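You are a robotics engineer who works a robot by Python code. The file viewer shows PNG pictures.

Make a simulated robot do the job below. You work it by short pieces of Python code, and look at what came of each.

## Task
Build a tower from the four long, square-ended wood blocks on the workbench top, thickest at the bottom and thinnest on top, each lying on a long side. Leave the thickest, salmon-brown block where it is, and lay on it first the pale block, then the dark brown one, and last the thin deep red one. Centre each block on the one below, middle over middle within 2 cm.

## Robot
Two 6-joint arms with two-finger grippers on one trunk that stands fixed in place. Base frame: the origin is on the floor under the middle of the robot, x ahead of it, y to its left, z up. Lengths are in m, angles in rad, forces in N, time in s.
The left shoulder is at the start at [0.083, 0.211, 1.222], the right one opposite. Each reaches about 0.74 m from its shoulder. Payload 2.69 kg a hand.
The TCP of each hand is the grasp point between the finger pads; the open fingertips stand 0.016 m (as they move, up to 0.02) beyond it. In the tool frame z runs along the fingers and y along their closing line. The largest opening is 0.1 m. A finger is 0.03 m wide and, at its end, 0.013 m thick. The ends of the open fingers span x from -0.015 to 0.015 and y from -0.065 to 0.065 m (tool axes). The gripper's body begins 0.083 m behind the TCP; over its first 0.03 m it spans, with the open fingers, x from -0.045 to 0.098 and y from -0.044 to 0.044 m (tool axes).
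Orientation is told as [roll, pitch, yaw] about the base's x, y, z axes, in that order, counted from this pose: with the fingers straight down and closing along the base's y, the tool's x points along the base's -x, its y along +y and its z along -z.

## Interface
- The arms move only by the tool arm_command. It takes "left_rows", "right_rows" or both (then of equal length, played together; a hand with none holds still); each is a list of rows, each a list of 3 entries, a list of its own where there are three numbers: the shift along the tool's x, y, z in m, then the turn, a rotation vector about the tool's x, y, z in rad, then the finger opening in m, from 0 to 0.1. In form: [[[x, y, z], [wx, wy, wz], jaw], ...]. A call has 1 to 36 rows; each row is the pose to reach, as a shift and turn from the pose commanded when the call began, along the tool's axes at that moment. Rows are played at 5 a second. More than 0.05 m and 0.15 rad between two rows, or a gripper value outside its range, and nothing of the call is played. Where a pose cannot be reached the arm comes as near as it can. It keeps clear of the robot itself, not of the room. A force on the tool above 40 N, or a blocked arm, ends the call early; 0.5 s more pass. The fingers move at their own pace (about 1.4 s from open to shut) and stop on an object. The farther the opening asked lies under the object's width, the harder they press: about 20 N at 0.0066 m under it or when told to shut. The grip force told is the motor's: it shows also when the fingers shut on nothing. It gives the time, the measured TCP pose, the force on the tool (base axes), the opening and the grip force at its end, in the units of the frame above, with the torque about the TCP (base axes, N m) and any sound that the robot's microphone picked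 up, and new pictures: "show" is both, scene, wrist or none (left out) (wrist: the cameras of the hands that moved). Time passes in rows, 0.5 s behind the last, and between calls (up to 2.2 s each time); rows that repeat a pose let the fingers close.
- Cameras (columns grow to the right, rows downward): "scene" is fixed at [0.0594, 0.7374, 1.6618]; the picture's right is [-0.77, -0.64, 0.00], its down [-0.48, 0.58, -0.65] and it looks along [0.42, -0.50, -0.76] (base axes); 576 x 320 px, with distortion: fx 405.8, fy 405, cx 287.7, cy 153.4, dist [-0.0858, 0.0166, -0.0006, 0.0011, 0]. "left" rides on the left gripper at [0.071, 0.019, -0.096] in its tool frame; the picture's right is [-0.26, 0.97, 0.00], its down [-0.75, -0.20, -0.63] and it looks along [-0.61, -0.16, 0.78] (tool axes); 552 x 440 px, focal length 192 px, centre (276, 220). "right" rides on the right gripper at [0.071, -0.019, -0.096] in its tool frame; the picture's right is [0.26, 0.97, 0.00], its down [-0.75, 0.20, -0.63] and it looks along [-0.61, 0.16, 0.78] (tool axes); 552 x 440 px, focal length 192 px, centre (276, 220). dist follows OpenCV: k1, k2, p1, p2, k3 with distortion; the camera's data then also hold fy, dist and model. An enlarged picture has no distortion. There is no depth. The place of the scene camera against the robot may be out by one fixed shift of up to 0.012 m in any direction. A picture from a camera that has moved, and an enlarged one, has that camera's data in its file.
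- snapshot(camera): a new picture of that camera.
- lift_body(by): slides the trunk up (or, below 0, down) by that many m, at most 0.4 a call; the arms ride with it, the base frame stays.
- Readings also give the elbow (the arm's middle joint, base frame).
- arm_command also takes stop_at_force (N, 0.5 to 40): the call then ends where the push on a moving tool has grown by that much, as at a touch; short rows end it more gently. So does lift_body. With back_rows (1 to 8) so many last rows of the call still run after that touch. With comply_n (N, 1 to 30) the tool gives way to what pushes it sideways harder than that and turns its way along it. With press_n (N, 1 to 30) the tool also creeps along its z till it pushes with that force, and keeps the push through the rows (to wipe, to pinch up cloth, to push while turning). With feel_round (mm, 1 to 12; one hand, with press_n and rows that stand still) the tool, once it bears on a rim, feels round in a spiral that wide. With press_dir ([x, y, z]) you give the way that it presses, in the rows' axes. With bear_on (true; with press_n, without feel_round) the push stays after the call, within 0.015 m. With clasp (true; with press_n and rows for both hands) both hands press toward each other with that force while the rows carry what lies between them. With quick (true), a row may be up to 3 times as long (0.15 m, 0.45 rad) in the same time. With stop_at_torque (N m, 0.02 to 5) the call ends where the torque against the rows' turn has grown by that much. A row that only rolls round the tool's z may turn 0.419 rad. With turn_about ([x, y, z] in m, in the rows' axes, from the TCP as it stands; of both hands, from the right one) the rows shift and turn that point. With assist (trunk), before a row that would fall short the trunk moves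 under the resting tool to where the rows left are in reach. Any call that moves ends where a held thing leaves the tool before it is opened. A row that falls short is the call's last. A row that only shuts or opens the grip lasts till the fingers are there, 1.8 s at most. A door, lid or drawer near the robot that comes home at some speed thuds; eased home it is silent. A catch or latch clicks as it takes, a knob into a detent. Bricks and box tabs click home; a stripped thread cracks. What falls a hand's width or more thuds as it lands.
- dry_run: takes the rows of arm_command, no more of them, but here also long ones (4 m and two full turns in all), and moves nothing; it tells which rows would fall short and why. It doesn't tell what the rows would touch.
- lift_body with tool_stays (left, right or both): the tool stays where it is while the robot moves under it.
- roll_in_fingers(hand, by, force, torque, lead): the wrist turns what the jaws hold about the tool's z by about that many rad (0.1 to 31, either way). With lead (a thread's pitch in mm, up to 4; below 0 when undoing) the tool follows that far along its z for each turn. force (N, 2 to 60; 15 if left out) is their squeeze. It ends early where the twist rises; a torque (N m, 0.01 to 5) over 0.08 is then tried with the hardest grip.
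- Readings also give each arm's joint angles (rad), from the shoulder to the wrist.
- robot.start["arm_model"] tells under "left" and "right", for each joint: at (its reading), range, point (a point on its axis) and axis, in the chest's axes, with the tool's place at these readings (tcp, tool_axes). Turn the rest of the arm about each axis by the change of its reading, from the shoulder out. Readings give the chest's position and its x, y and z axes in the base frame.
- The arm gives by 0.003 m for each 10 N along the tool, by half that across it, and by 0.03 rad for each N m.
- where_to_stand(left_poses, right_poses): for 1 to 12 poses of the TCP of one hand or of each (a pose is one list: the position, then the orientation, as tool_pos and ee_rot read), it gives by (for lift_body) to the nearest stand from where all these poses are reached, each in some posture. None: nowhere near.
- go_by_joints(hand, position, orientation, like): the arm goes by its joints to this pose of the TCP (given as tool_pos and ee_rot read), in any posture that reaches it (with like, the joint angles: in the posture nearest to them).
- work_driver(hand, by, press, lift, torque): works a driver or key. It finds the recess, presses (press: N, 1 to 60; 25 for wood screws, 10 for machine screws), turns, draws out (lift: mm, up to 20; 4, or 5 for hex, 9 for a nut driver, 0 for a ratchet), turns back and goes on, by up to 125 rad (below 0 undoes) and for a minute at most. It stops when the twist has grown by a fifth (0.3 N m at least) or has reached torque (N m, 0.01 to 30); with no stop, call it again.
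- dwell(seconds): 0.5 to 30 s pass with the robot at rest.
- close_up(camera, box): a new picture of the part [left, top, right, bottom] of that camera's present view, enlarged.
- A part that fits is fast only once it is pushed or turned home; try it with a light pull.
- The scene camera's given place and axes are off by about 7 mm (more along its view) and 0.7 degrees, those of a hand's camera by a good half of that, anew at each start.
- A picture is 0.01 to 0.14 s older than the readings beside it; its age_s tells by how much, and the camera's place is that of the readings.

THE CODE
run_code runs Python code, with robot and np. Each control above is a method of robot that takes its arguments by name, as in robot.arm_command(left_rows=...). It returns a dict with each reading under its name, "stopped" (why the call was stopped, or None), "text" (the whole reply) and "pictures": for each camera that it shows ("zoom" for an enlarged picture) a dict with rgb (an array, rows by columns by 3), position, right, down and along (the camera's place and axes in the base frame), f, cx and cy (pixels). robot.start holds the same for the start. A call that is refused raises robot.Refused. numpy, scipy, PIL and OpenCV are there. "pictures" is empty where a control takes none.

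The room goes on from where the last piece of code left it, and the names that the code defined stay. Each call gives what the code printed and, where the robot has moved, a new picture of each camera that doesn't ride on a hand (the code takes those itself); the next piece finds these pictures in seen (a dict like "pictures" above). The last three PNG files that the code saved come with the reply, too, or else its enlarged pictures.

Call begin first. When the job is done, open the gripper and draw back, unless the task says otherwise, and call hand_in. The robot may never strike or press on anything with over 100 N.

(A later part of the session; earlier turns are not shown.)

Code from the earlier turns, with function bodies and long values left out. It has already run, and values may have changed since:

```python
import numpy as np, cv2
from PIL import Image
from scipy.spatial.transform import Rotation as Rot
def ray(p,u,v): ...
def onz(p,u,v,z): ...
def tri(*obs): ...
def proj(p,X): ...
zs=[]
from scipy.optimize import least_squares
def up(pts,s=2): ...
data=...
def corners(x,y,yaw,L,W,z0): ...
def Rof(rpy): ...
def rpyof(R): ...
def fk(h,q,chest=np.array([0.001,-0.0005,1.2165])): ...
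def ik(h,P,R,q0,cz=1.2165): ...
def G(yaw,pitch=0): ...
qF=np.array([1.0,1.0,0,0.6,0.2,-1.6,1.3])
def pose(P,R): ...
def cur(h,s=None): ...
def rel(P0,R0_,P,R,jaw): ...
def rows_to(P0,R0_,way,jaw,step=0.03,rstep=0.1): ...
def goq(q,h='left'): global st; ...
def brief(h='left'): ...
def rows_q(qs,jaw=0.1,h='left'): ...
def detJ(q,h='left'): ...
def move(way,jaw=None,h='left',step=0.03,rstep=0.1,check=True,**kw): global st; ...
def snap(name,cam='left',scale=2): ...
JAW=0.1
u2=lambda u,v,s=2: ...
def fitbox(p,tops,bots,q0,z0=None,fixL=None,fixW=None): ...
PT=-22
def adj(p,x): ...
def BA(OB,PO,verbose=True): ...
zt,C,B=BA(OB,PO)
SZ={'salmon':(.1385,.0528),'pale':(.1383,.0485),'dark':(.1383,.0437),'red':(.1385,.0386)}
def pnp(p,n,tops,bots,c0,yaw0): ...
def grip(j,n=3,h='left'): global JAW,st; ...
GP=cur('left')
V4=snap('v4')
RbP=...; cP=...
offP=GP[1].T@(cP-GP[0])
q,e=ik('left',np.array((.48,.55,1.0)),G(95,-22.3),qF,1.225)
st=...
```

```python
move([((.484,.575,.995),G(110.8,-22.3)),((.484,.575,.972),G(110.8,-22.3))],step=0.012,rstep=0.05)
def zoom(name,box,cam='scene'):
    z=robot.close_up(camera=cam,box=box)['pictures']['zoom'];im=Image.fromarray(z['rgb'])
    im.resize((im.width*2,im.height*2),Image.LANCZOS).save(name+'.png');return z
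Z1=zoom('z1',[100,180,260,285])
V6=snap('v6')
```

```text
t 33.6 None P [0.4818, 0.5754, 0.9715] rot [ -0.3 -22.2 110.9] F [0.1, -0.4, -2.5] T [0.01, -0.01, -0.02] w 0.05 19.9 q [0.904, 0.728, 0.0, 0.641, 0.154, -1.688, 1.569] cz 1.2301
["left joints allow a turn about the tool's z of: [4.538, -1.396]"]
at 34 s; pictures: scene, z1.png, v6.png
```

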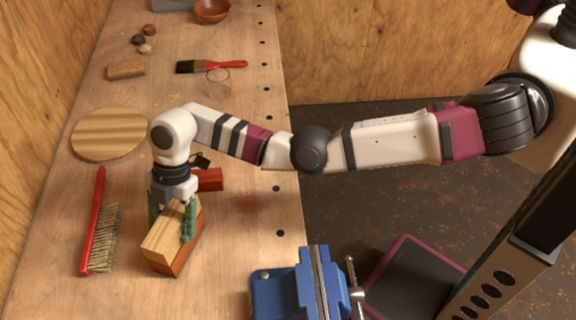

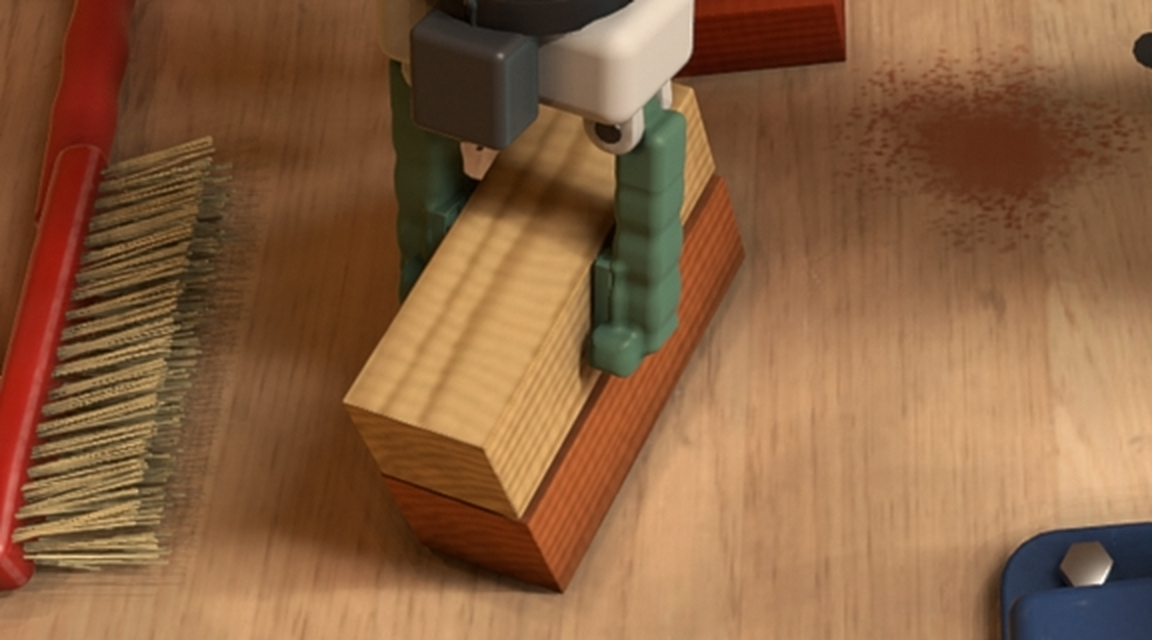

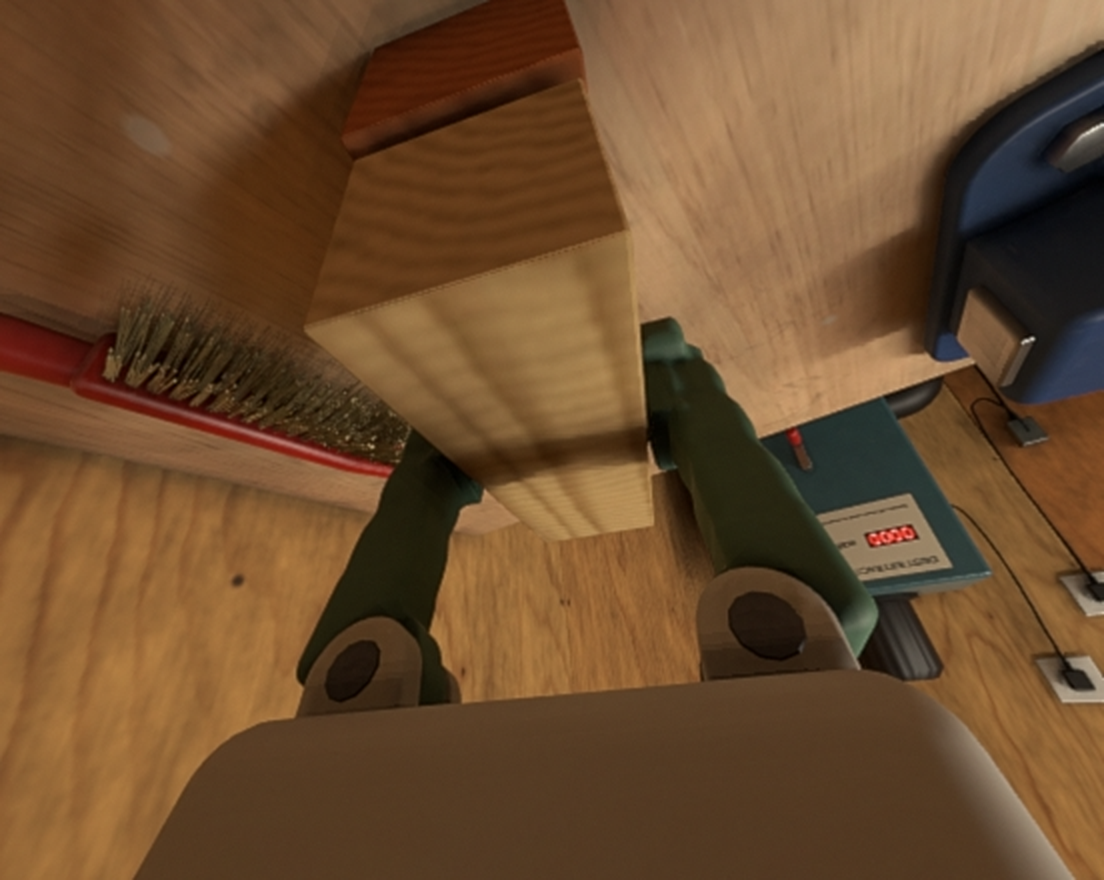

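```python
def lev(p,n,tops,bots,q0,z0=None,zguess=None):
    L,W=SZ[n]
    def res(x):
        t,b=corners(x[0],x[1],x[2],L,W,x[3]);out=[]
        for X,uvs in((t,tops),(b,bots)):
            pr=proj(p,X)
            for uv in uvs: j=np.argmin(np.linalg.norm(pr-uv,axis=1));out+=list(pr[j]-uv)
        out.append((x[3]-z0)*1e5 if z0 is not None else 0)
        return out
    r=least_squares(res,[q0[0],q0[1],q0[2],z0 if z0 is not None else zguess],x_scale=.01)
    print(n,r.x[[0,1,3]].round(4),'yaw',round(np.degrees(r.x[2])%180,1),'res',np.abs(r.fun).max().round(1));return r.x
sa=B['salmon']
a=lev(adj(zs[0],C['s']),'salmon',data['salmon'][1],data['salmon'][2],sa,zt)
b=lev(adj(Z1,C['s']),'pale',up([(343,402),(484,446),(692,87)]),up([(519,519)]),sa,zt+.0626)
print('scene diff',(b-a)[:2])
a=lev(V6,'salmon',up([(343,137),(580,44)]),up([(374,48)]),sa,None,zt)
b=lev(V6,'pale',up([(304,330),(631,231),(652,525),(546,542)]),up([(355,160),(580,79)]),sa,None,zt+.0626)
print('wrist diff',(b-a)[[0,1,3]])
```

```text
salmon [0.4829 0.5761 0.8769] yaw 110.7 res 0.7
pale [0.4799 0.5779 0.9395] yaw 111.1 res 1.1
scene diff [-0.00303147  0.00183313]
salmon [0.4824 0.5735 0.8791] yaw 111.4 res 0.5
pale [0.4812 0.5752 0.9398] yaw 111.1 res 1.0
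wrist diff [-0.00119825  0.00168638  0.06065816]
at 34 s; pictures: none, as the robot has not moved
```

```python
def shift(d,n=None,jaw=None,h='left',**kw):
    global st
    P,R=cur(h);d=np.array(d,float);n=n or max(1,int(np.ceil(np.linalg.norm(d)/0.015)))
    rows=[[list(map(float,R.T@d*(i/n))),[0,0,0],float(JAW if jaw is None else jaw)] for i in range(1,n+1)]
    st=robot.arm_command(**{h+'_rows':rows},**kw);brief(h)
    extra=[l for l in st['text'].split('\n') if not l.startswith(('left_','right_','t:','trunk travel','chest','left joints'))]
    if extra:print(extra)
shift([.002,-.0018,-.003],2)
st=robot.dwell(seconds=0.6);brief()
shift([0,0,-.014],14,stop_at_force=3)
st=robot.dwell(seconds=0.6);brief()
Z2=zoom('z1',[100,180,260,285])
V7=snap('v7')
```

```text
t 34.3 None P [0.4851, 0.5725, 0.9682] rot [ -0.3 -22.2 110.9] F [-0.9, -0.2, -2.4] T [0.02, 0.02, 0.02] w 0.05 19.4 q [0.915, 0.717, 0.0, 0.614, 0.143, -1.672, 1.573] cz 1.23
t 34.9 None P [0.4851, 0.5727, 0.9683] rot [ -0.3 -22.2 110.9] F [0.3, 0.4, -3.3] T [-0.02, 0.0, -0.02] w 0.05 20.3 q [0.915, 0.717, 0.0, 0.614, 0.145, -1.672, 1.571] cz 1.2301
t 36.8 stopped in row 7 (left hand): the force on the tool changed by as much as was asked; the commanded pose now lies on the row's line, as far along as the tool got P [0.4852, 0.5723, 0.9652] rot [ -0.3 -22.2 110.9] F [0.4, 0.8, -1.5] T [-0.05, -0.01, 0.01] w 0.05 19.7 q [0.916, 0.71, 0.0, 0.595, 0.14, -1.655, 1.573] cz 1.23
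["stopped in row 7 (left hand): the force on the tool changed by as much as was asked; the commanded pose now lies on the row's line, as far along as the tool got"]
t 37.4 None P [0.4842, 0.5716, 0.9635] rot [ -0.2 -22.2 110.9] F [-0.4, -0.3, -2.3] T [-0.03, 0.01, 0.01] w 0.05 20.0 q [0.911, 0.712, 0.0, 0.607, 0.141, -1.662, 1.576] cz 1.2301
at 37 s; pictures: scene, z1.png, v7.png
```

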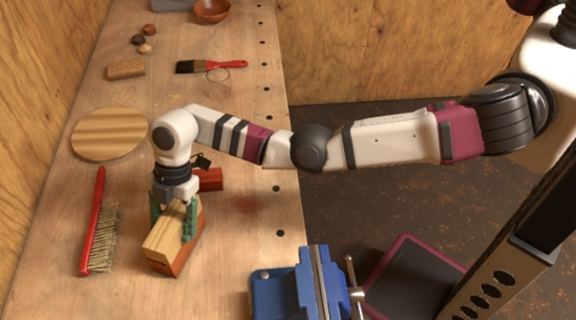

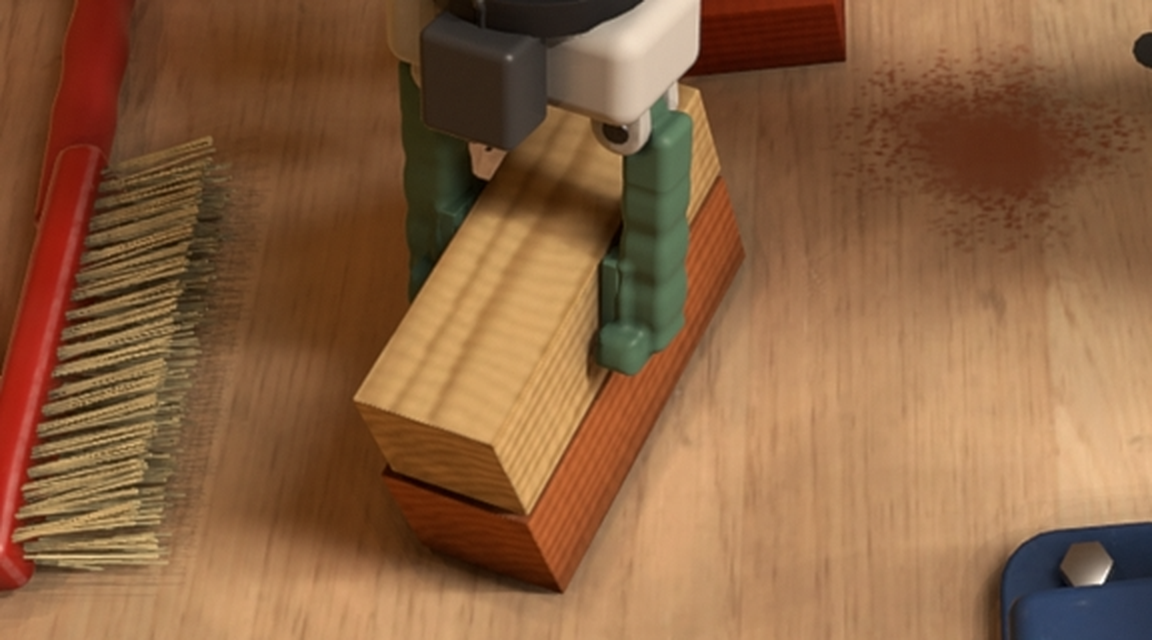

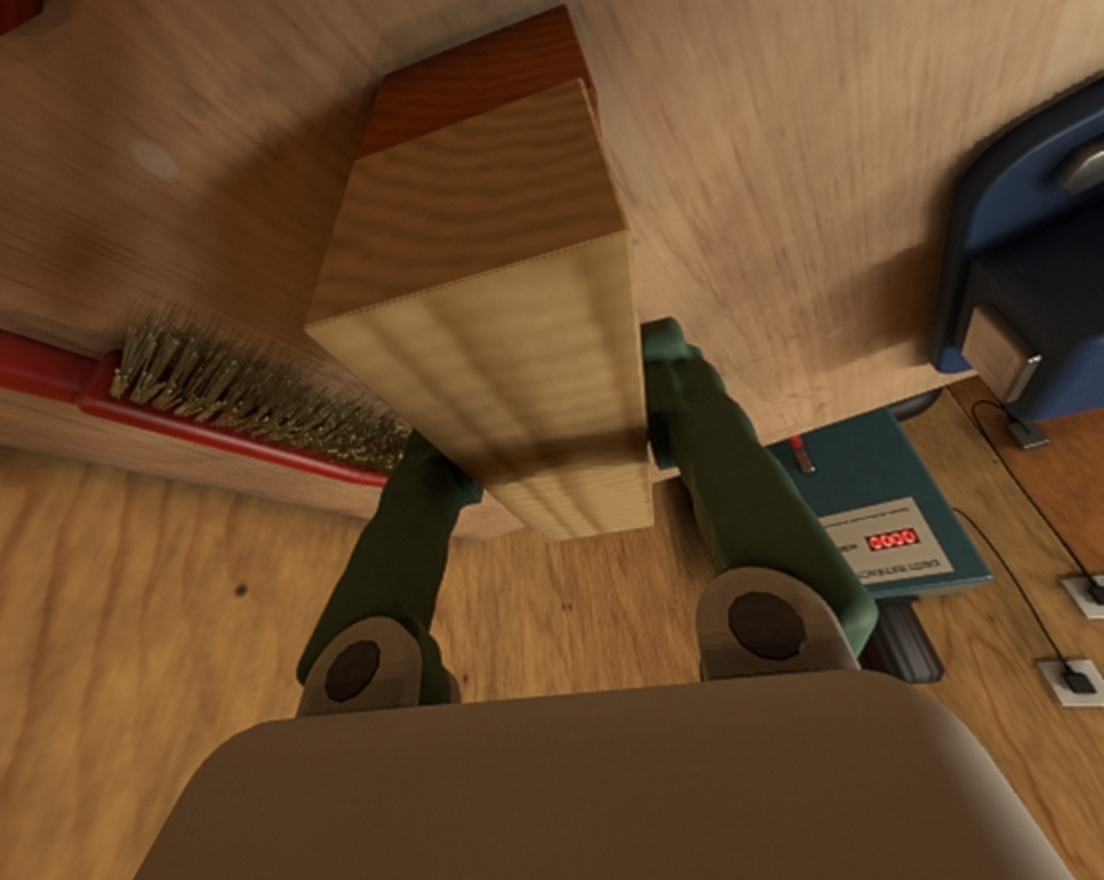

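```python
shift([-.0005,.0015,-.0015],2)
st=robot.dwell(seconds=0.8);brief()
```

```text
t 38.0 None P [0.4842, 0.572, 0.9635] rot [ -0.3 -22.2 110.9] F [0.4, -0.7, 1.8] T [-0.04, 0.09, 0.04] w 0.05 19.9 q [0.918, 0.712, 0.0, 0.588, 0.14, -1.649, 1.571] cz 1.2279
t 38.8 None P [0.4842, 0.572, 0.9634] rot [-1.000e-01 -2.220e+01  1.108e+02] F [2.3, -0.2, 2.9] T [-0.07, 0.08, 0.03] w 0.05 19.5 q [0.918, 0.712, 0.0, 0.588, 0.14, -1.651, 1.571] cz 1.2279
at 39 s; pictures: scene
```

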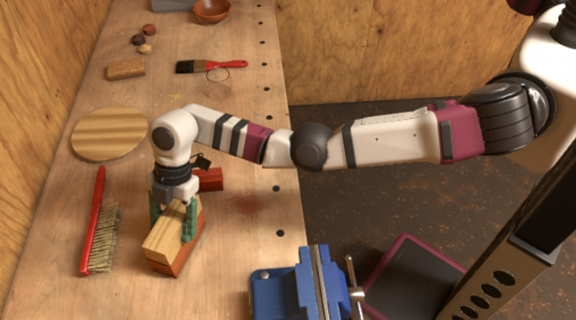

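```python
grip(0.06,3);grip(0.095,2)
shift([0,0,.03],4)
P,R=cur('left')
move([((P[0],P[1],1.05),R)],step=0.02)
Z3=zoom('z1',[100,180,260,285])
V8=snap('v8')
```

```text
t 41.4 None P [0.4842, 0.5731, 0.9638] rot [ -0.2 -22.3 110.9] F [-1.0, -0.2, 1.1] T [0.0, -0.01, 0.0] w 0.0598 0.1 q [0.92, 0.71, 0.0, 0.583, 0.138, -1.649, 1.573] cz 1.2302
t 42.5 None P [0.4844, 0.5732, 0.9635] rot [-1.000e-01 -2.230e+01  1.109e+02] F [0.1, 0.9, 0.4] T [-0.02, -0.01, 0.0] w 0.0951 0.1 q [0.923, 0.71, 0.0, 0.576, 0.136, -1.644, 1.571] cz 1.2302
t 43.6 None P [0.4843, 0.5759, 0.9949] rot [ -0.2 -22.3 110.9] F [-0.7, 0.5, 0.0] T [-0.01, 0.02, 0.04] w 0.0951 0.0 q [0.937, 0.744, 0.0, 0.651, 0.148, -1.735, 1.553] cz 1.2301
t 44.8 None P [0.4845, 0.5783, 1.0476] rot [-1.000e-01 -2.230e+01  1.109e+02] F [0.1, -0.4, -0.2] T [-0.03, -0.02, 0.03] w 0.0951 0.1 q [1.023, 0.789, 0.0, 0.679, 0.136, -1.847, 1.508] cz 1.2302
["left joints allow a turn about the tool's z of: [4.363, -1.396]"]
at 45 s; pictures: scene, z1.png, v8.png
```

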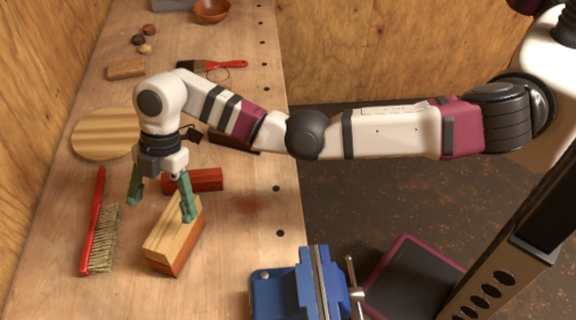

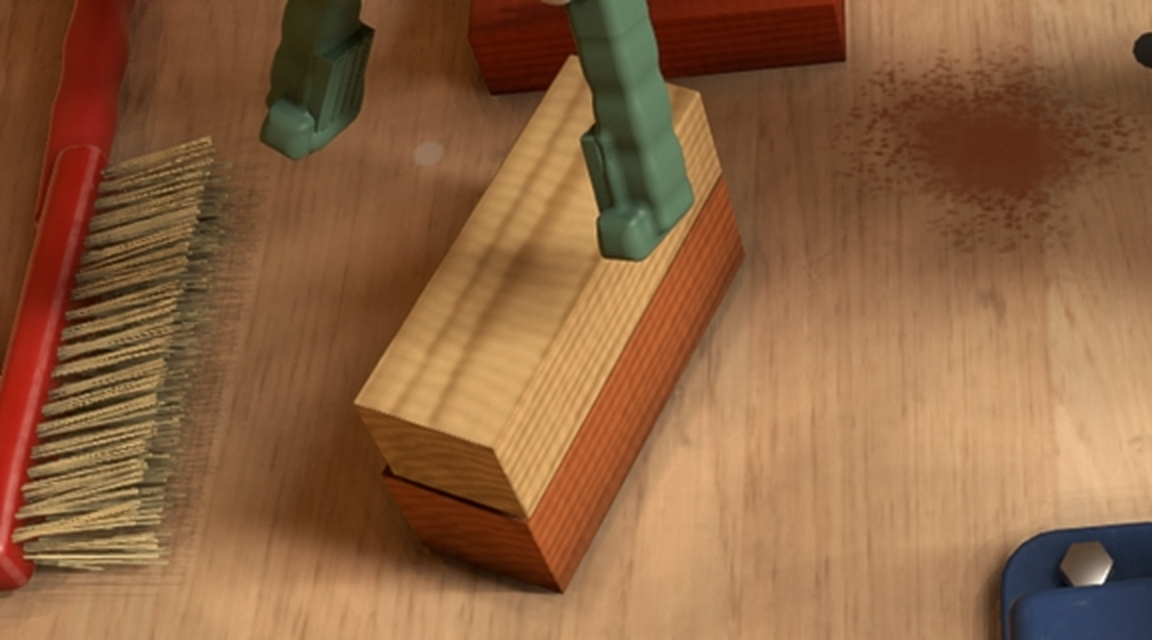

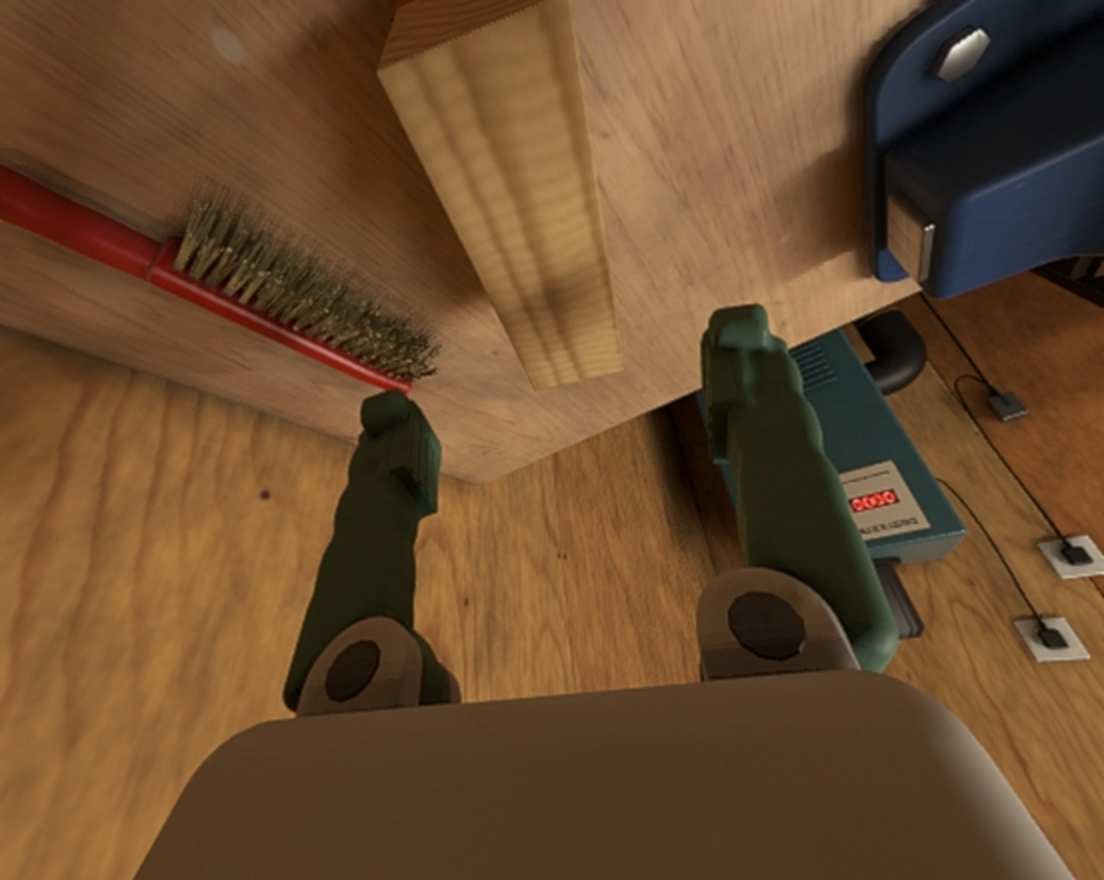

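```python
SZ['pale']=(.1383,.049)
pl=lev(adj(Z3,C['s']),'pale',up([(355,403),(493,448),(699,91),(571,55)]),up([(527,517),(391,470)]),sa,zt+.053)
print('offset',(pl[:2]-sa[:2]).round(4))
st=robot.lift_body(by=0.06);brief()
JAW=0.1
d=B['dark']
move([((.55,.47,1.09),G(70,PT)),((.585,.36,1.06),G(40,PT)),((d[0],d[1],1.0),G(21.1,PT))],step=0.025,rstep=0.08)
V9=snap('v9')
```

```text
pale [0.4831 0.5743 0.9299] yaw 110.8 res 1.5
offset [ 0.0003 -0.0018]
t 46.1 None P [0.4852, 0.5776, 1.1072] rot [-1.000e-01 -2.230e+01  1.109e+02] F [0.1, 0.9, 0.7] T [0.0, 0.02, 0.0] w 0.0951 0.1 q [1.021, 0.791, 0.0, 0.682, 0.138, -1.85, 1.508] cz 1.2881
t 50.7 None P [0.5954, 0.2857, 1.001] rot [  0.1 -21.9  20.6] F [-0.3, -0.4, 0.9] T [0.05, 0.0, 0.01] w 0.0997 0.1 q [0.749, 0.194, 0.0, 1.309, 0.051, -1.691, 0.489] cz 1.2881
["left joints allow a turn about the tool's z of: [3.491, -2.443]"]
at 51 s; pictures: scene, v9.png
```

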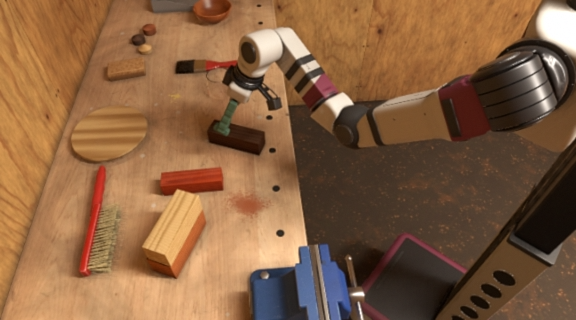

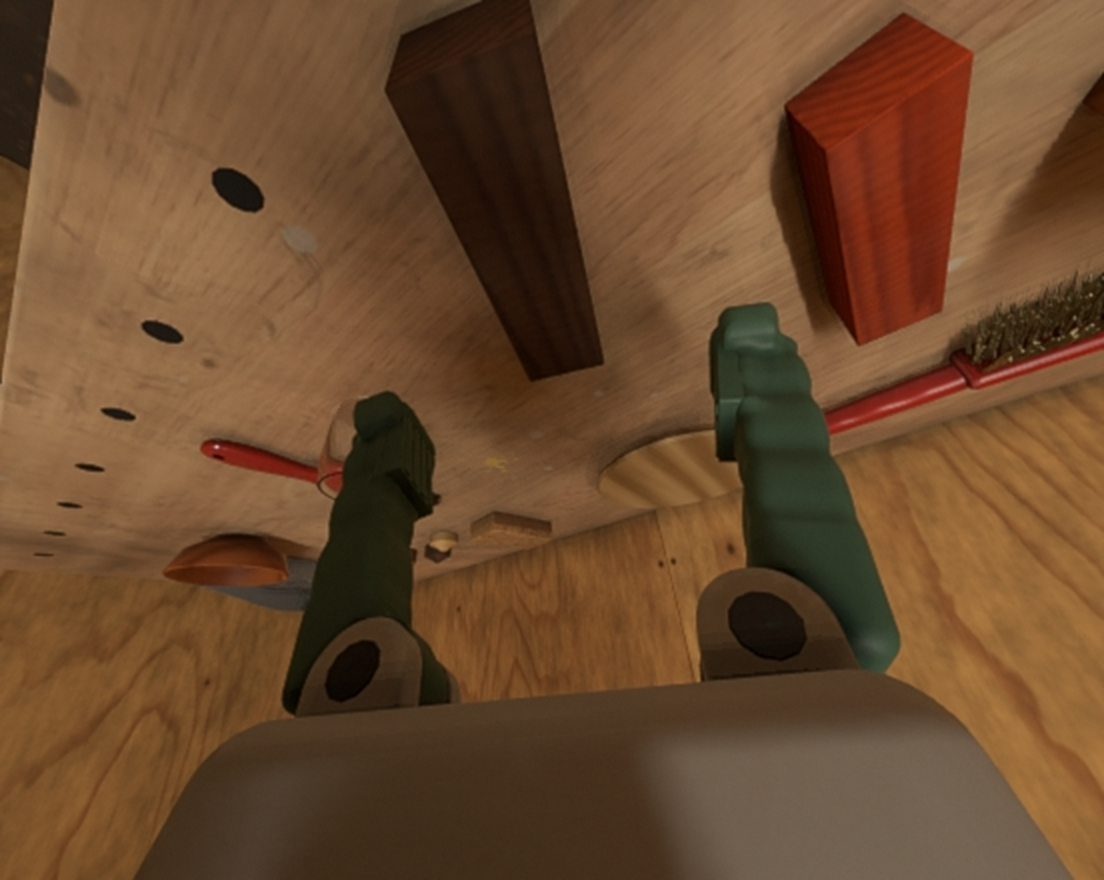

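```python
for pp in [V9,adj(V9,C['l'])]:
    dd=lev(pp,'dark',up([(385,91),(537,35),(603,364),(531,381)]),up([(401,35)]),d,None,zt)
    rr=lev(pp,'red',up([(824,149),(973,54),(942,311),(860,345)]),up([(785,105),(904,13)]),B['red'],None,zt)
move([((d[0],d[1],.95),G(21.1,PT))],step=0.02)
move([((d[0],d[1],.9075),G(21.1,PT))],step=0.01,stop_at_force=4)
V10=snap('v10')
```

```text
dark [0.6003 0.2865 0.8773] yaw 20.7 res 1.1
red [0.5819 0.4521 0.8784] yaw 46.8 res 1.6
dark [0.6006 0.2871 0.878 ] yaw 20.3 res 1.7
red [0.5835 0.4539 0.8773] yaw 46.1 res 1.8
t 51.7 None P [0.5949, 0.2844, 0.9505] rot [ -0.1 -21.9  21.3] F [-0.1, 0.3, 0.5] T [-0.02, 0.0, 0.02] w 0.0997 0.1 q [0.702, 0.157, 0.0, 1.19, 0.01, -1.527, 0.499] cz 1.2881
["left joints allow a turn about the tool's z of: [3.491, -2.443]"]
t 53.8 None P [0.596, 0.2833, 0.9087] rot [ -0.2 -21.9  21.3] F [0.0, -0.6, -1.3] T [-0.01, 0.0, 0.04] w 0.0997 0.0 q [0.688, 0.136, 0.0, 1.038, -0.009, -1.363, 0.506] cz 1.2881
["left joints allow a turn about the tool's z of: [3.491, -2.443]"]
at 54 s; pictures: scene, v10.png
```

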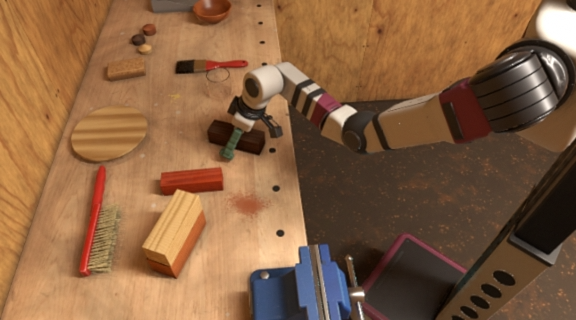

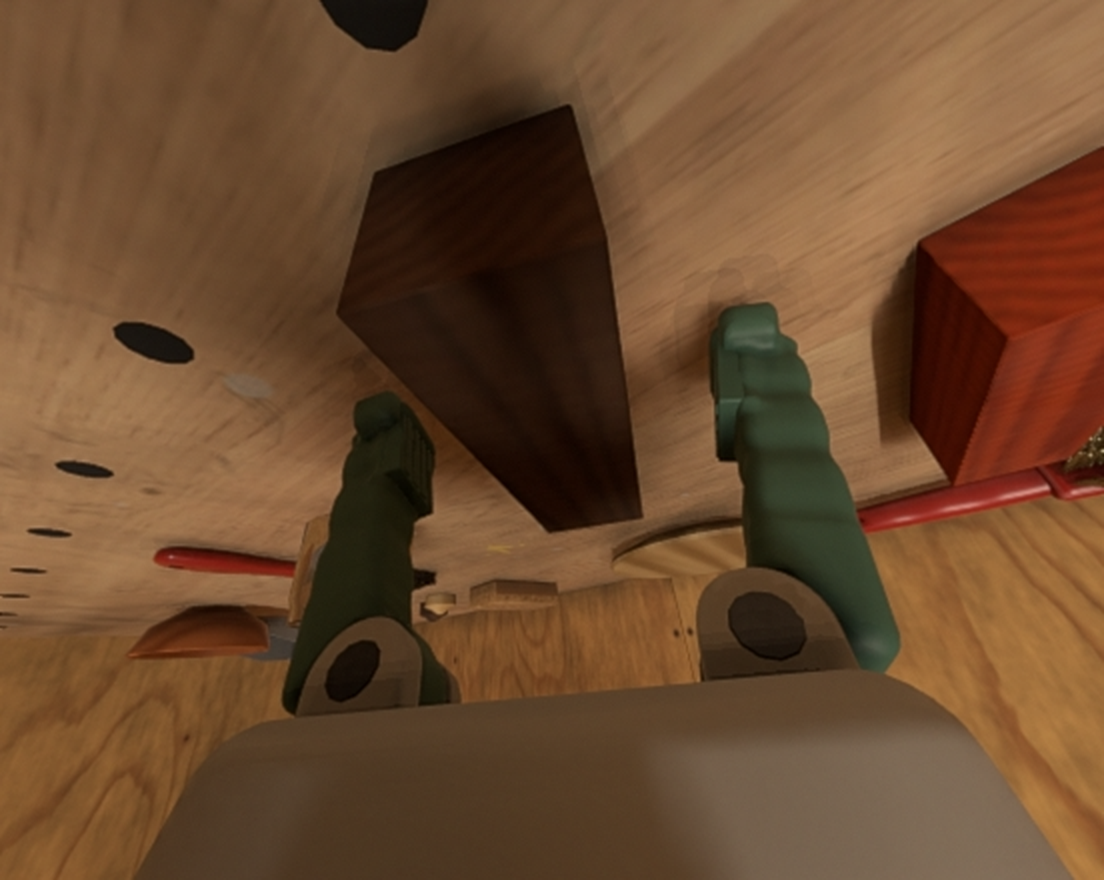

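```python
dd=lev(V10,'dark',up([(336,315),(607,242),(642,517),(549,533)]),up([(373,172),(570,104)]),d,None,zt)
P,R=cur('left');ax=np.array([np.cos(dd[2]),np.sin(dd[2]),0]);lat=np.array([-ax[1],ax[0],0])
e=np.r_[dd[:2],P[2]]-P;print('along',e@ax,'lat',e@lat)
corr=ax*(e@ax)+lat*(e@lat-0.003)+[0,0,-.002]
shift(corr,3,stop_at_force=5)
grip(0.056,2);grip(0.033,4)
GD=cur('left')
shift([0,0,.06],4)
V11=snap('v11')
```

```text
dark [0.599  0.2843 0.8766] yaw 21.0 res 1.6
along 0.0032059085208141747 lat -0.00014903700155575116
t 54.8 None P [0.6013, 0.2825, 0.9066] rot [ -0.1 -21.9  21.4] F [0.3, -0.2, 0.1] T [0.05, 0.01, 0.0] w 0.0997 0.1 q [0.707, 0.136, 0.0, 0.993, -0.009, -1.337, 0.51] cz 1.2881
t 56.1 None P [0.6012, 0.282, 0.9067] rot [  0.1 -22.3  21.1] F [-0.3, -0.5, 0.2] T [-0.02, 0.01, 0.0] w 0.0558 0.0 q [0.702, 0.131, 0.0, 1.0, -0.019, -1.333, 0.511] cz 1.2881
t 57.8 None P [0.6014, 0.282, 0.9064] rot [  0.1 -22.2  21.1] F [-0.3, -0.5, -0.1] T [-0.03, 0.02, 0.0] w 0.0447 20.1 q [0.703, 0.131, 0.0, 0.997, -0.019, -1.332, 0.513] cz 1.2881
t 59.0 None P [0.6024, 0.2836, 0.9658] rot [  0.1 -22.3  21.1] F [1.4, 1.1, -2.2] T [0.04, 0.04, -0.01] w 0.0447 19.6 q [0.733, 0.162, 0.0, 1.192, 0.012, -1.555, 0.501] cz 1.2881
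at 59 s; pictures: scene, v11.png
```

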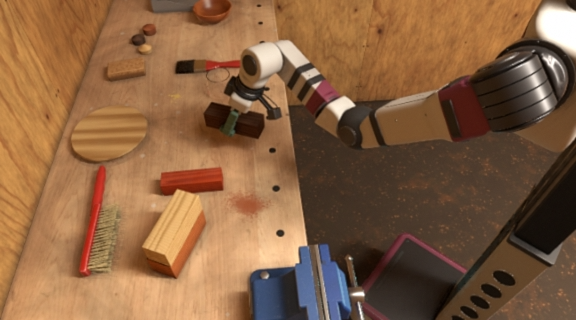

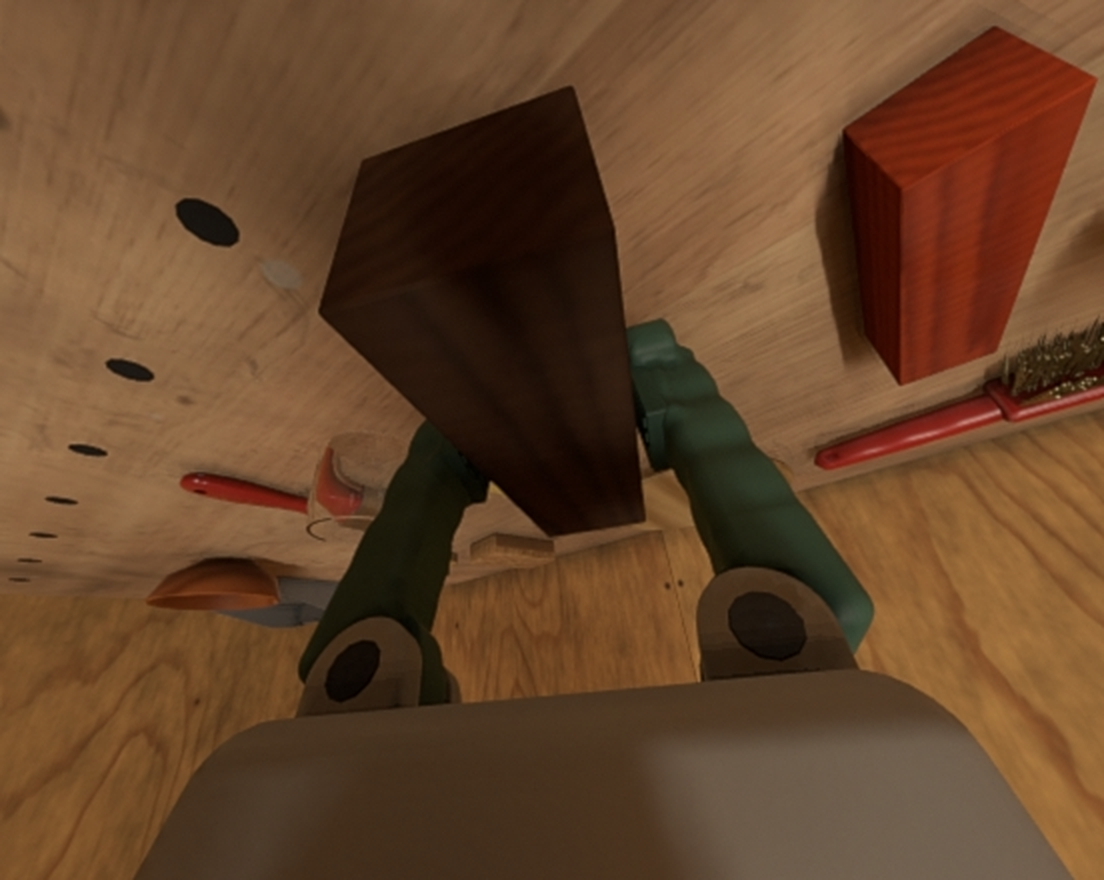

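```python
ok=move([((.602,.29,1.03),G(22,-22.2)),((.585,.38,1.055),G(48,-22.2)),((.545,.485,1.055),G(80,-22.2))],step=0.02,rstep=0.06)
if ok: ok=move([((.50,.555,1.055),G(102,-22.2)),((.484,.574,1.055),G(110.8,-22.2))],step=0.015,rstep=0.05)
if ok:
    st=robot.lift_body(by=-0.04,tool_stays='left');brief()
    move([((.484,.574,1.022),G(110.8,-22.2))],step=0.01)
    st=robot.dwell(seconds=0.6);brief()
Z4=zoom('z1',[100,165,260,285])
V12=snap('v12')
```

```text
t 63.8 None P [0.5455, 0.4835, 1.053] rot [  0.  -21.9  80. ] F [-0.3, 0.7, -2.4] T [0.0, 0.0, 0.01] w 0.0447 19.4 q [0.864, 0.576, 0.0, 1.021, 0.12, -1.82, 1.236] cz 1.2881
["left joints allow a turn about the tool's z of: [4.189, -1.745]"]
t 66.6 None P [0.4814, 0.5766, 1.0567] rot [-1.00e-01 -2.21e+01  1.11e+02] F [-0.6, 0.4, -1.1] T [0.02, -0.02, 0.04] w 0.0447 20.5 q [0.925, 0.754, 0.0, 0.686, 0.162, -1.763, 1.553] cz 1.2881
["left joints allow a turn about the tool's z of: [4.538, -1.396]"]
t 67.9 None P [0.4826, 0.5767, 1.0574] rot [-1.00e-01 -2.21e+01  1.11e+02] F [-0.1, 0.2, -2.1] T [-0.01, -0.02, 0.02] w 0.0447 20.1 q [0.979, 0.787, 0.0, 0.726, 0.159, -1.855, 1.525] cz 1.2492
t 69.3 None P [0.4855, 0.5733, 1.0222] rot [-1.00e-01 -2.21e+01  1.11e+02] F [-0.1, 0.0, -1.3] T [-0.01, 0.0, 0.01] w 0.0447 20.0 q [0.937, 0.75, 0.0, 0.688, 0.155, -1.773, 1.553] cz 1.2493
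["left joints allow a turn about the tool's z of: [4.538, -1.396]"]
t 69.9 None P [0.4851, 0.5732, 1.0219] rot [-1.00e-01 -2.21e+01  1.11e+02] F [-0.3, -0.3, -1.6] T [0.0, -0.01, -0.01] w 0.0447 19.5 q [0.935, 0.75, 0.0, 0.691, 0.157, -1.777, 1.555] cz 1.2493
at 70 s; pictures: scene, z1.png, v12.png
```

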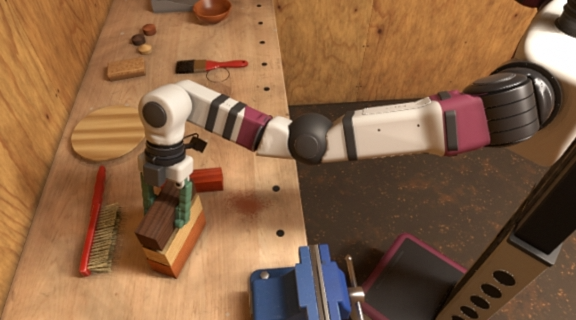

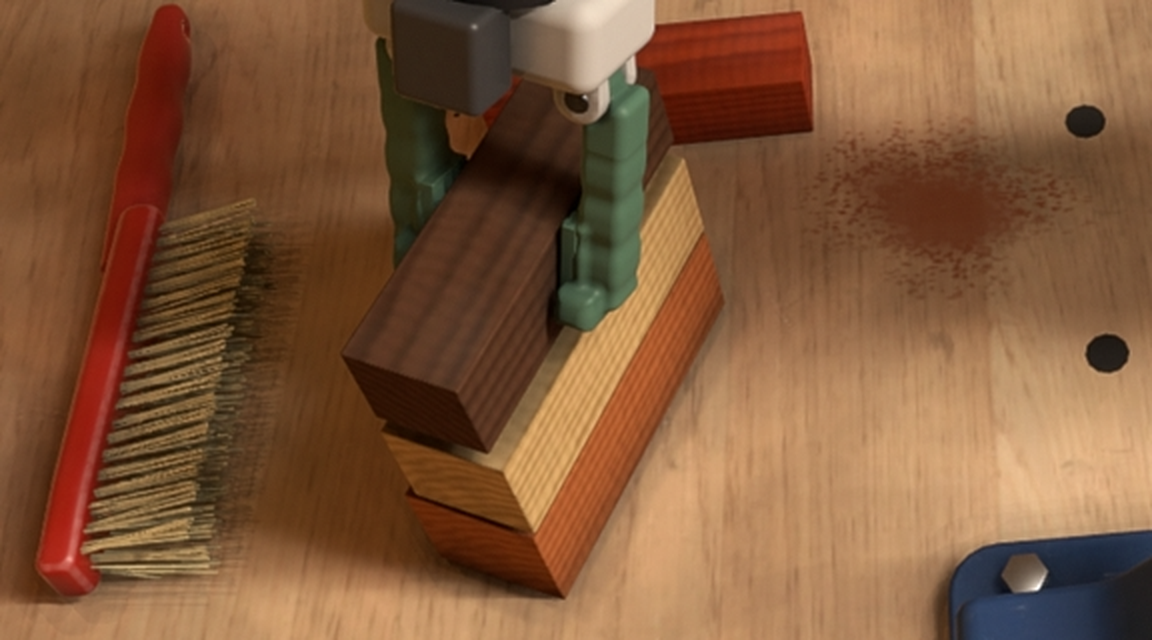

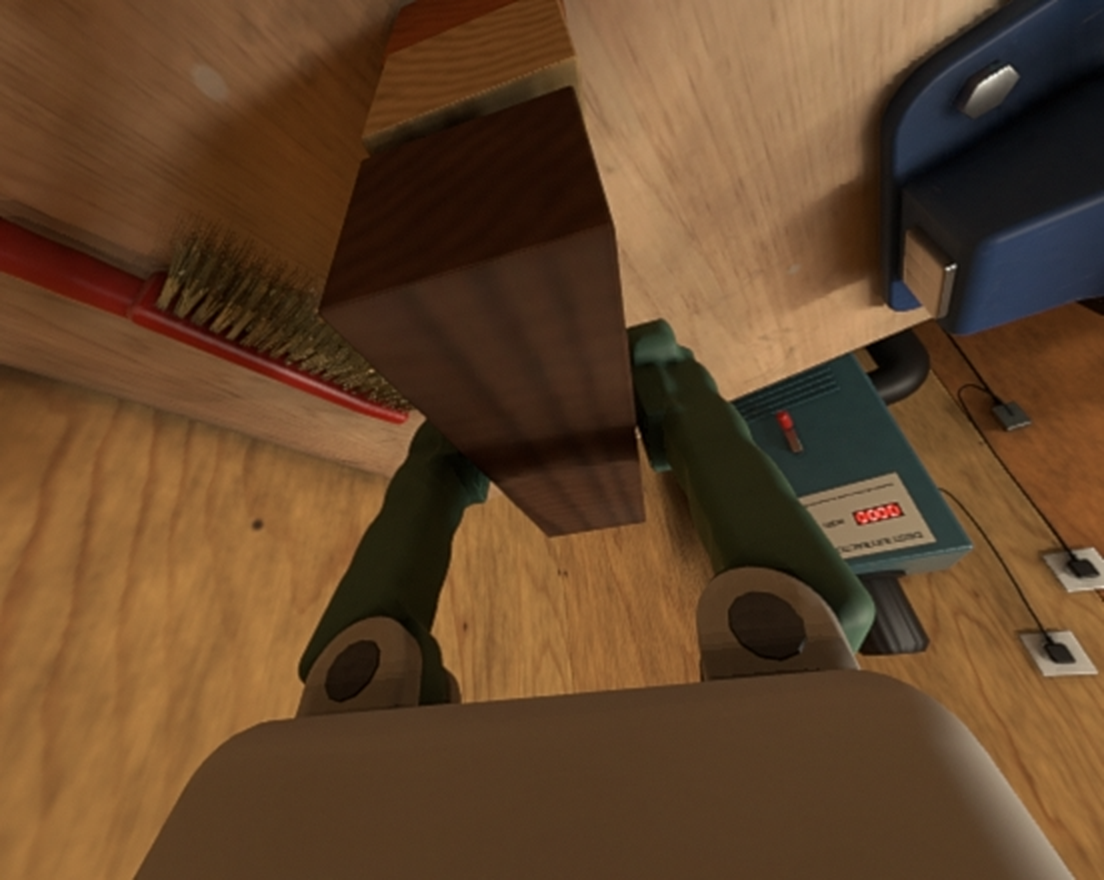

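```python
b=lev(adj(Z4,C['s']),'dark',up([(341,355),(457,392),(653,71)]),up([(488,452)]),sa,zt+.1155-.001)
print('scene diff',(b-pl)[:2])
a2=lev(V12,'pale',up([(362,139),(576,55)]),up([(389,54)]),sa,None,zt+.053)
b2=lev(V12,'dark',up([(318,312),(613,221),(645,521),(551,536)]),up([(363,161),(573,85)]),sa,None,zt+.115)
print('wrist diff',(b2-a2)[[0,1,3]])
df=((b-pl)[:2]+(b2-a2)[:2])/2
assert np.linalg.norm(df)<.008
shift([-df[0]*.8,-df[1]*.8,-.004],2)
st=robot.dwell(seconds=0.6);brief()
shift([0,0,-.014],14,stop_at_force=3)
st=robot.dwell(seconds=0.8);brief()
Z5=zoom('z1',[100,165,260,285])
```

```text
dark [0.4825 0.5749 0.9914] yaw 110.9 res 0.8
scene diff [-0.00054614  0.00051388]
pale [0.4805 0.5711 0.9306] yaw 111.5 res 0.9
dark [0.481  0.5708 0.9926] yaw 111.0 res 1.0
wrist diff [ 0.00050189 -0.0003146   0.06203719]
t 70.7 None P [0.484, 0.5745, 1.0167] rot [  0.  -22.1 111. ] F [-0.1, -0.1, -1.9] T [0.05, 0.0, 0.03] w 0.0447 19.8 q [0.927, 0.747, 0.0, 0.686, 0.159, -1.763, 1.559] cz 1.2493
t 71.3 None P [0.4843, 0.5744, 1.0167] rot [-1.00e-01 -2.21e+01  1.11e+02] F [0.3, -0.7, -2.3] T [0.01, -0.01, 0.0] w 0.0447 19.7 q [0.927, 0.747, 0.0, 0.688, 0.157, -1.763, 1.559] cz 1.2493
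t 73.4 stopped in row 8 (left hand): the force on the tool changed by as much as was asked; the commanded pose now lies on the row's line, as far along as the tool got P [0.4841, 0.5742, 1.0121] rot [  0.  -22.1 111. ] F [0.0, -0.2, -1.5] T [0.02, 0.03, -0.01] w 0.0447 20.0 q [0.925, 0.742, 0.0, 0.67, 0.155, -1.745, 1.559] cz 1.2493
["stopped in row 8 (left hand): the force on the tool changed by as much as was asked; the commanded pose now lies on the row's line, as far along as the tool got"]
t 74.2 None P [0.484, 0.5744, 1.0121] rot [-1.00e-01 -2.21e+01  1.11e+02] F [0.5, -0.5, -0.7] T [0.05, 0.04, 0.0] w 0.0447 19.5 q [0.925, 0.742, 0.0, 0.672, 0.155, -1.745, 1.559] cz 1.2493
at 74 s; pictures: scene, z1.png
```

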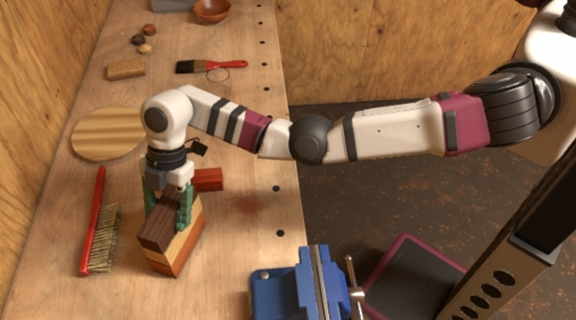

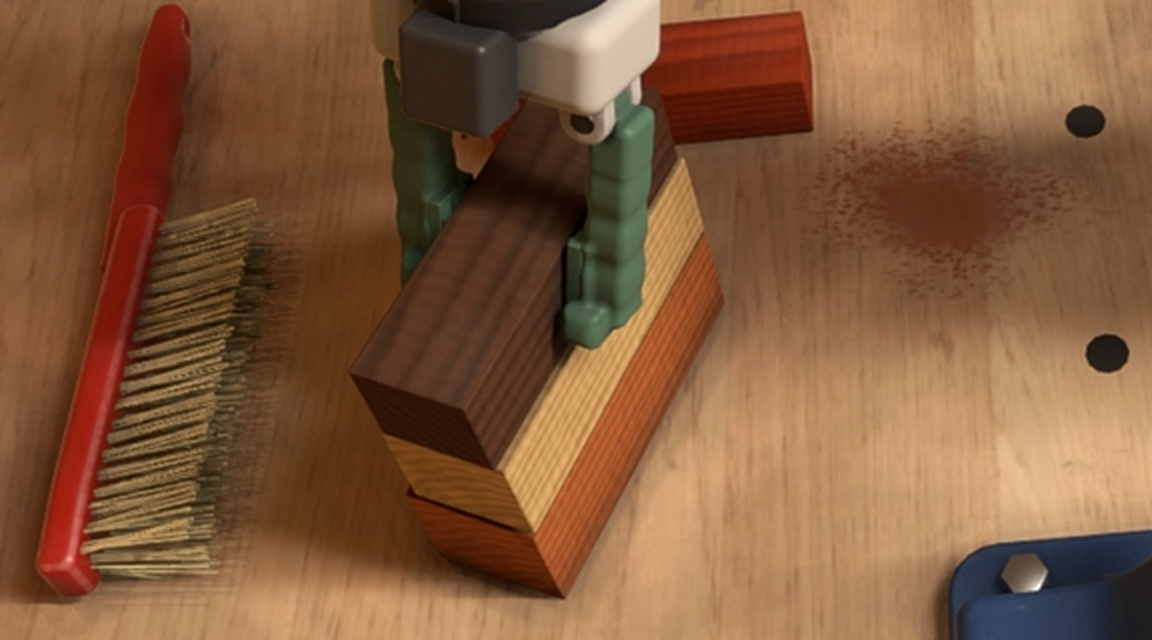

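```python
shift([0,0,-.001],2)
st=robot.dwell(seconds=0.8);brief()
grip(0.055,3);grip(0.095,2)
shift([0,0,.03],4)
shift([0,0,.05],3)
Z6=zoom('z1',[100,165,260,285])
```

```text
t 74.8 None P [0.4837, 0.5742, 1.0121] rot [-1.00e-01 -2.21e+01  1.11e+02] F [-0.1, 1.3, 0.6] T [-0.03, 0.01, -0.03] w 0.0447 20.4 q [0.922, 0.742, 0.0, 0.677, 0.157, -1.747, 1.56] cz 1.2493
t 75.6 None P [0.4824, 0.5743, 1.0116] rot [  0.  -22.1 111. ] F [0.8, 1.0, -0.1] T [0.01, 0.04, 0.03] w 0.0447 20.2 q [0.918, 0.742, 0.0, 0.684, 0.159, -1.752, 1.562] cz 1.2493
t 76.7 None P [0.4825, 0.5744, 1.0113] rot [  0.  -22.1 110.8] F [-1.1, 0.2, -0.2] T [0.02, 0.03, 0.01] w 0.055 0.1 q [0.922, 0.742, 0.0, 0.675, 0.155, -1.747, 1.56] cz 1.2493
t 77.9 None P [0.4829, 0.5736, 1.0107] rot [  0.  -22.1 110.8] F [0.6, -0.2, 0.4] T [0.0, 0.01, -0.02] w 0.0952 0.0 q [0.92, 0.742, 0.0, 0.677, 0.157, -1.749, 1.56] cz 1.2493
t 79.0 None P [0.4825, 0.5739, 1.0417] rot [  0.  -22.1 110.8] F [-0.3, -0.1, -0.1] T [-0.01, 0.01, 0.0] w 0.0952 0.0 q [0.951, 0.77, 0.0, 0.724, 0.161, -1.826, 1.541] cz 1.2493
t 80.1 None P [0.4818, 0.5766, 1.0928] rot [-1.000e-01 -2.210e+01  1.109e+02] F [0.1, 0.1, 0.0] T [-0.02, 0.0, 0.02] w 0.0952 0.1 q [1.056, 0.81, 0.0, 0.707, 0.134, -1.909, 1.489] cz 1.2493
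at 80 s; pictures: scene, z1.png
```

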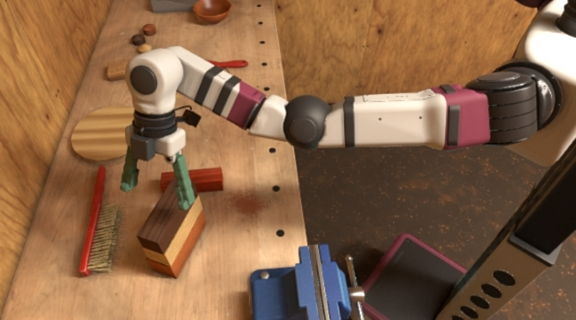

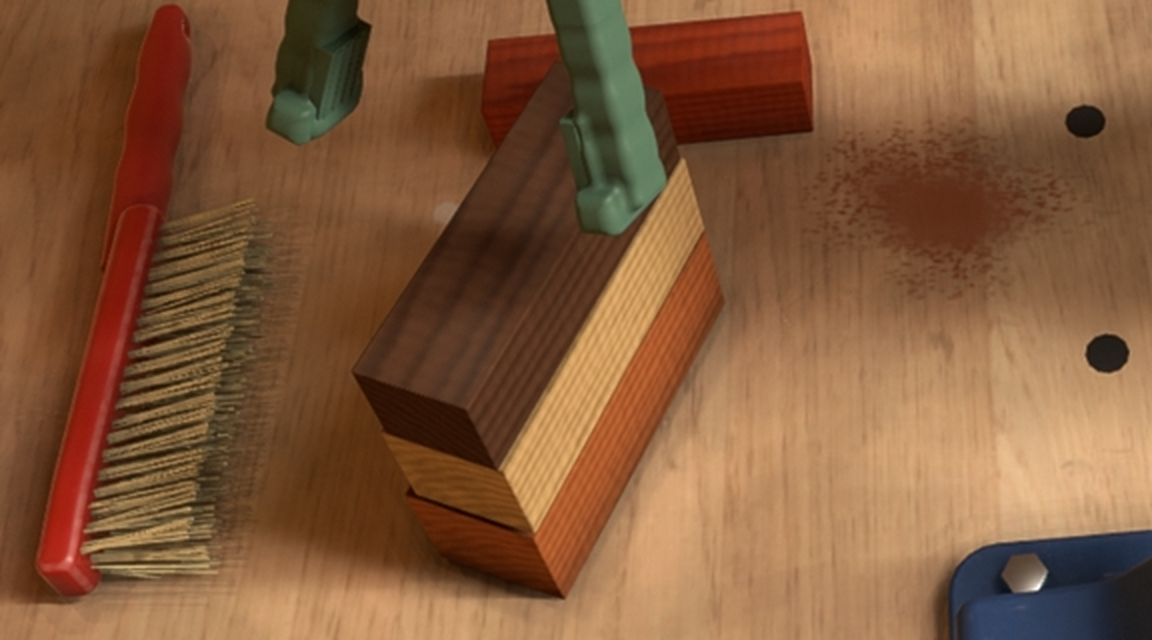

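```python
dk=lev(adj(Z6,C['s']),'dark',up([(354,372),(467,408),(660,90)]),up([(498,470)]),sa,zt+.103)
print('offset to pale',(dk-pl)[:2].round(4))
rd=np.array([.581,.451,np.radians(46.4)])
JAW=0.095
move([((.52,.535,1.10),G(90,PT)),((rd[0],rd[1],1.09),G(46.4,PT))],step=0.02,rstep=0.08)
JAW=0.068
move([((rd[0],rd[1],1.0),G(46.4,PT))],step=0.02,stop_at_force=5)
V13=snap('v13')
Z7=zoom('z1',[90,90,290,285])
```

```text
dark [0.4818 0.5745 0.9799] yaw 110.9 res 0.8
offset to pale [-0.0013  0.0001]
t 83.5 None P [0.5827, 0.4471, 1.0881] rot [  0.2 -21.9  46.1] F [-0.4, 0.3, 0.6] T [-0.01, -0.01, 0.02] w 0.0952 0.1 q [0.965, 0.607, 0.0, 1.157, 0.26, -1.88, 0.724] cz 1.2493
["left joints allow a turn about the tool's z of: [3.665, -2.269]"]
t 87.5 None P [0.5799, 0.4509, 1.0013] rot [  0.2 -21.8  46.6] F [-0.4, -0.7, 1.1] T [0.03, -0.01, 0.01] w 0.0682 0.1 q [0.813, 0.543, 0.0, 1.117, 0.22, -1.686, 0.75] cz 1.2493
["left joints allow a turn about the tool's z of: [3.665, -2.269]"]
at 88 s; pictures: scene, v13.png, z1.png
```

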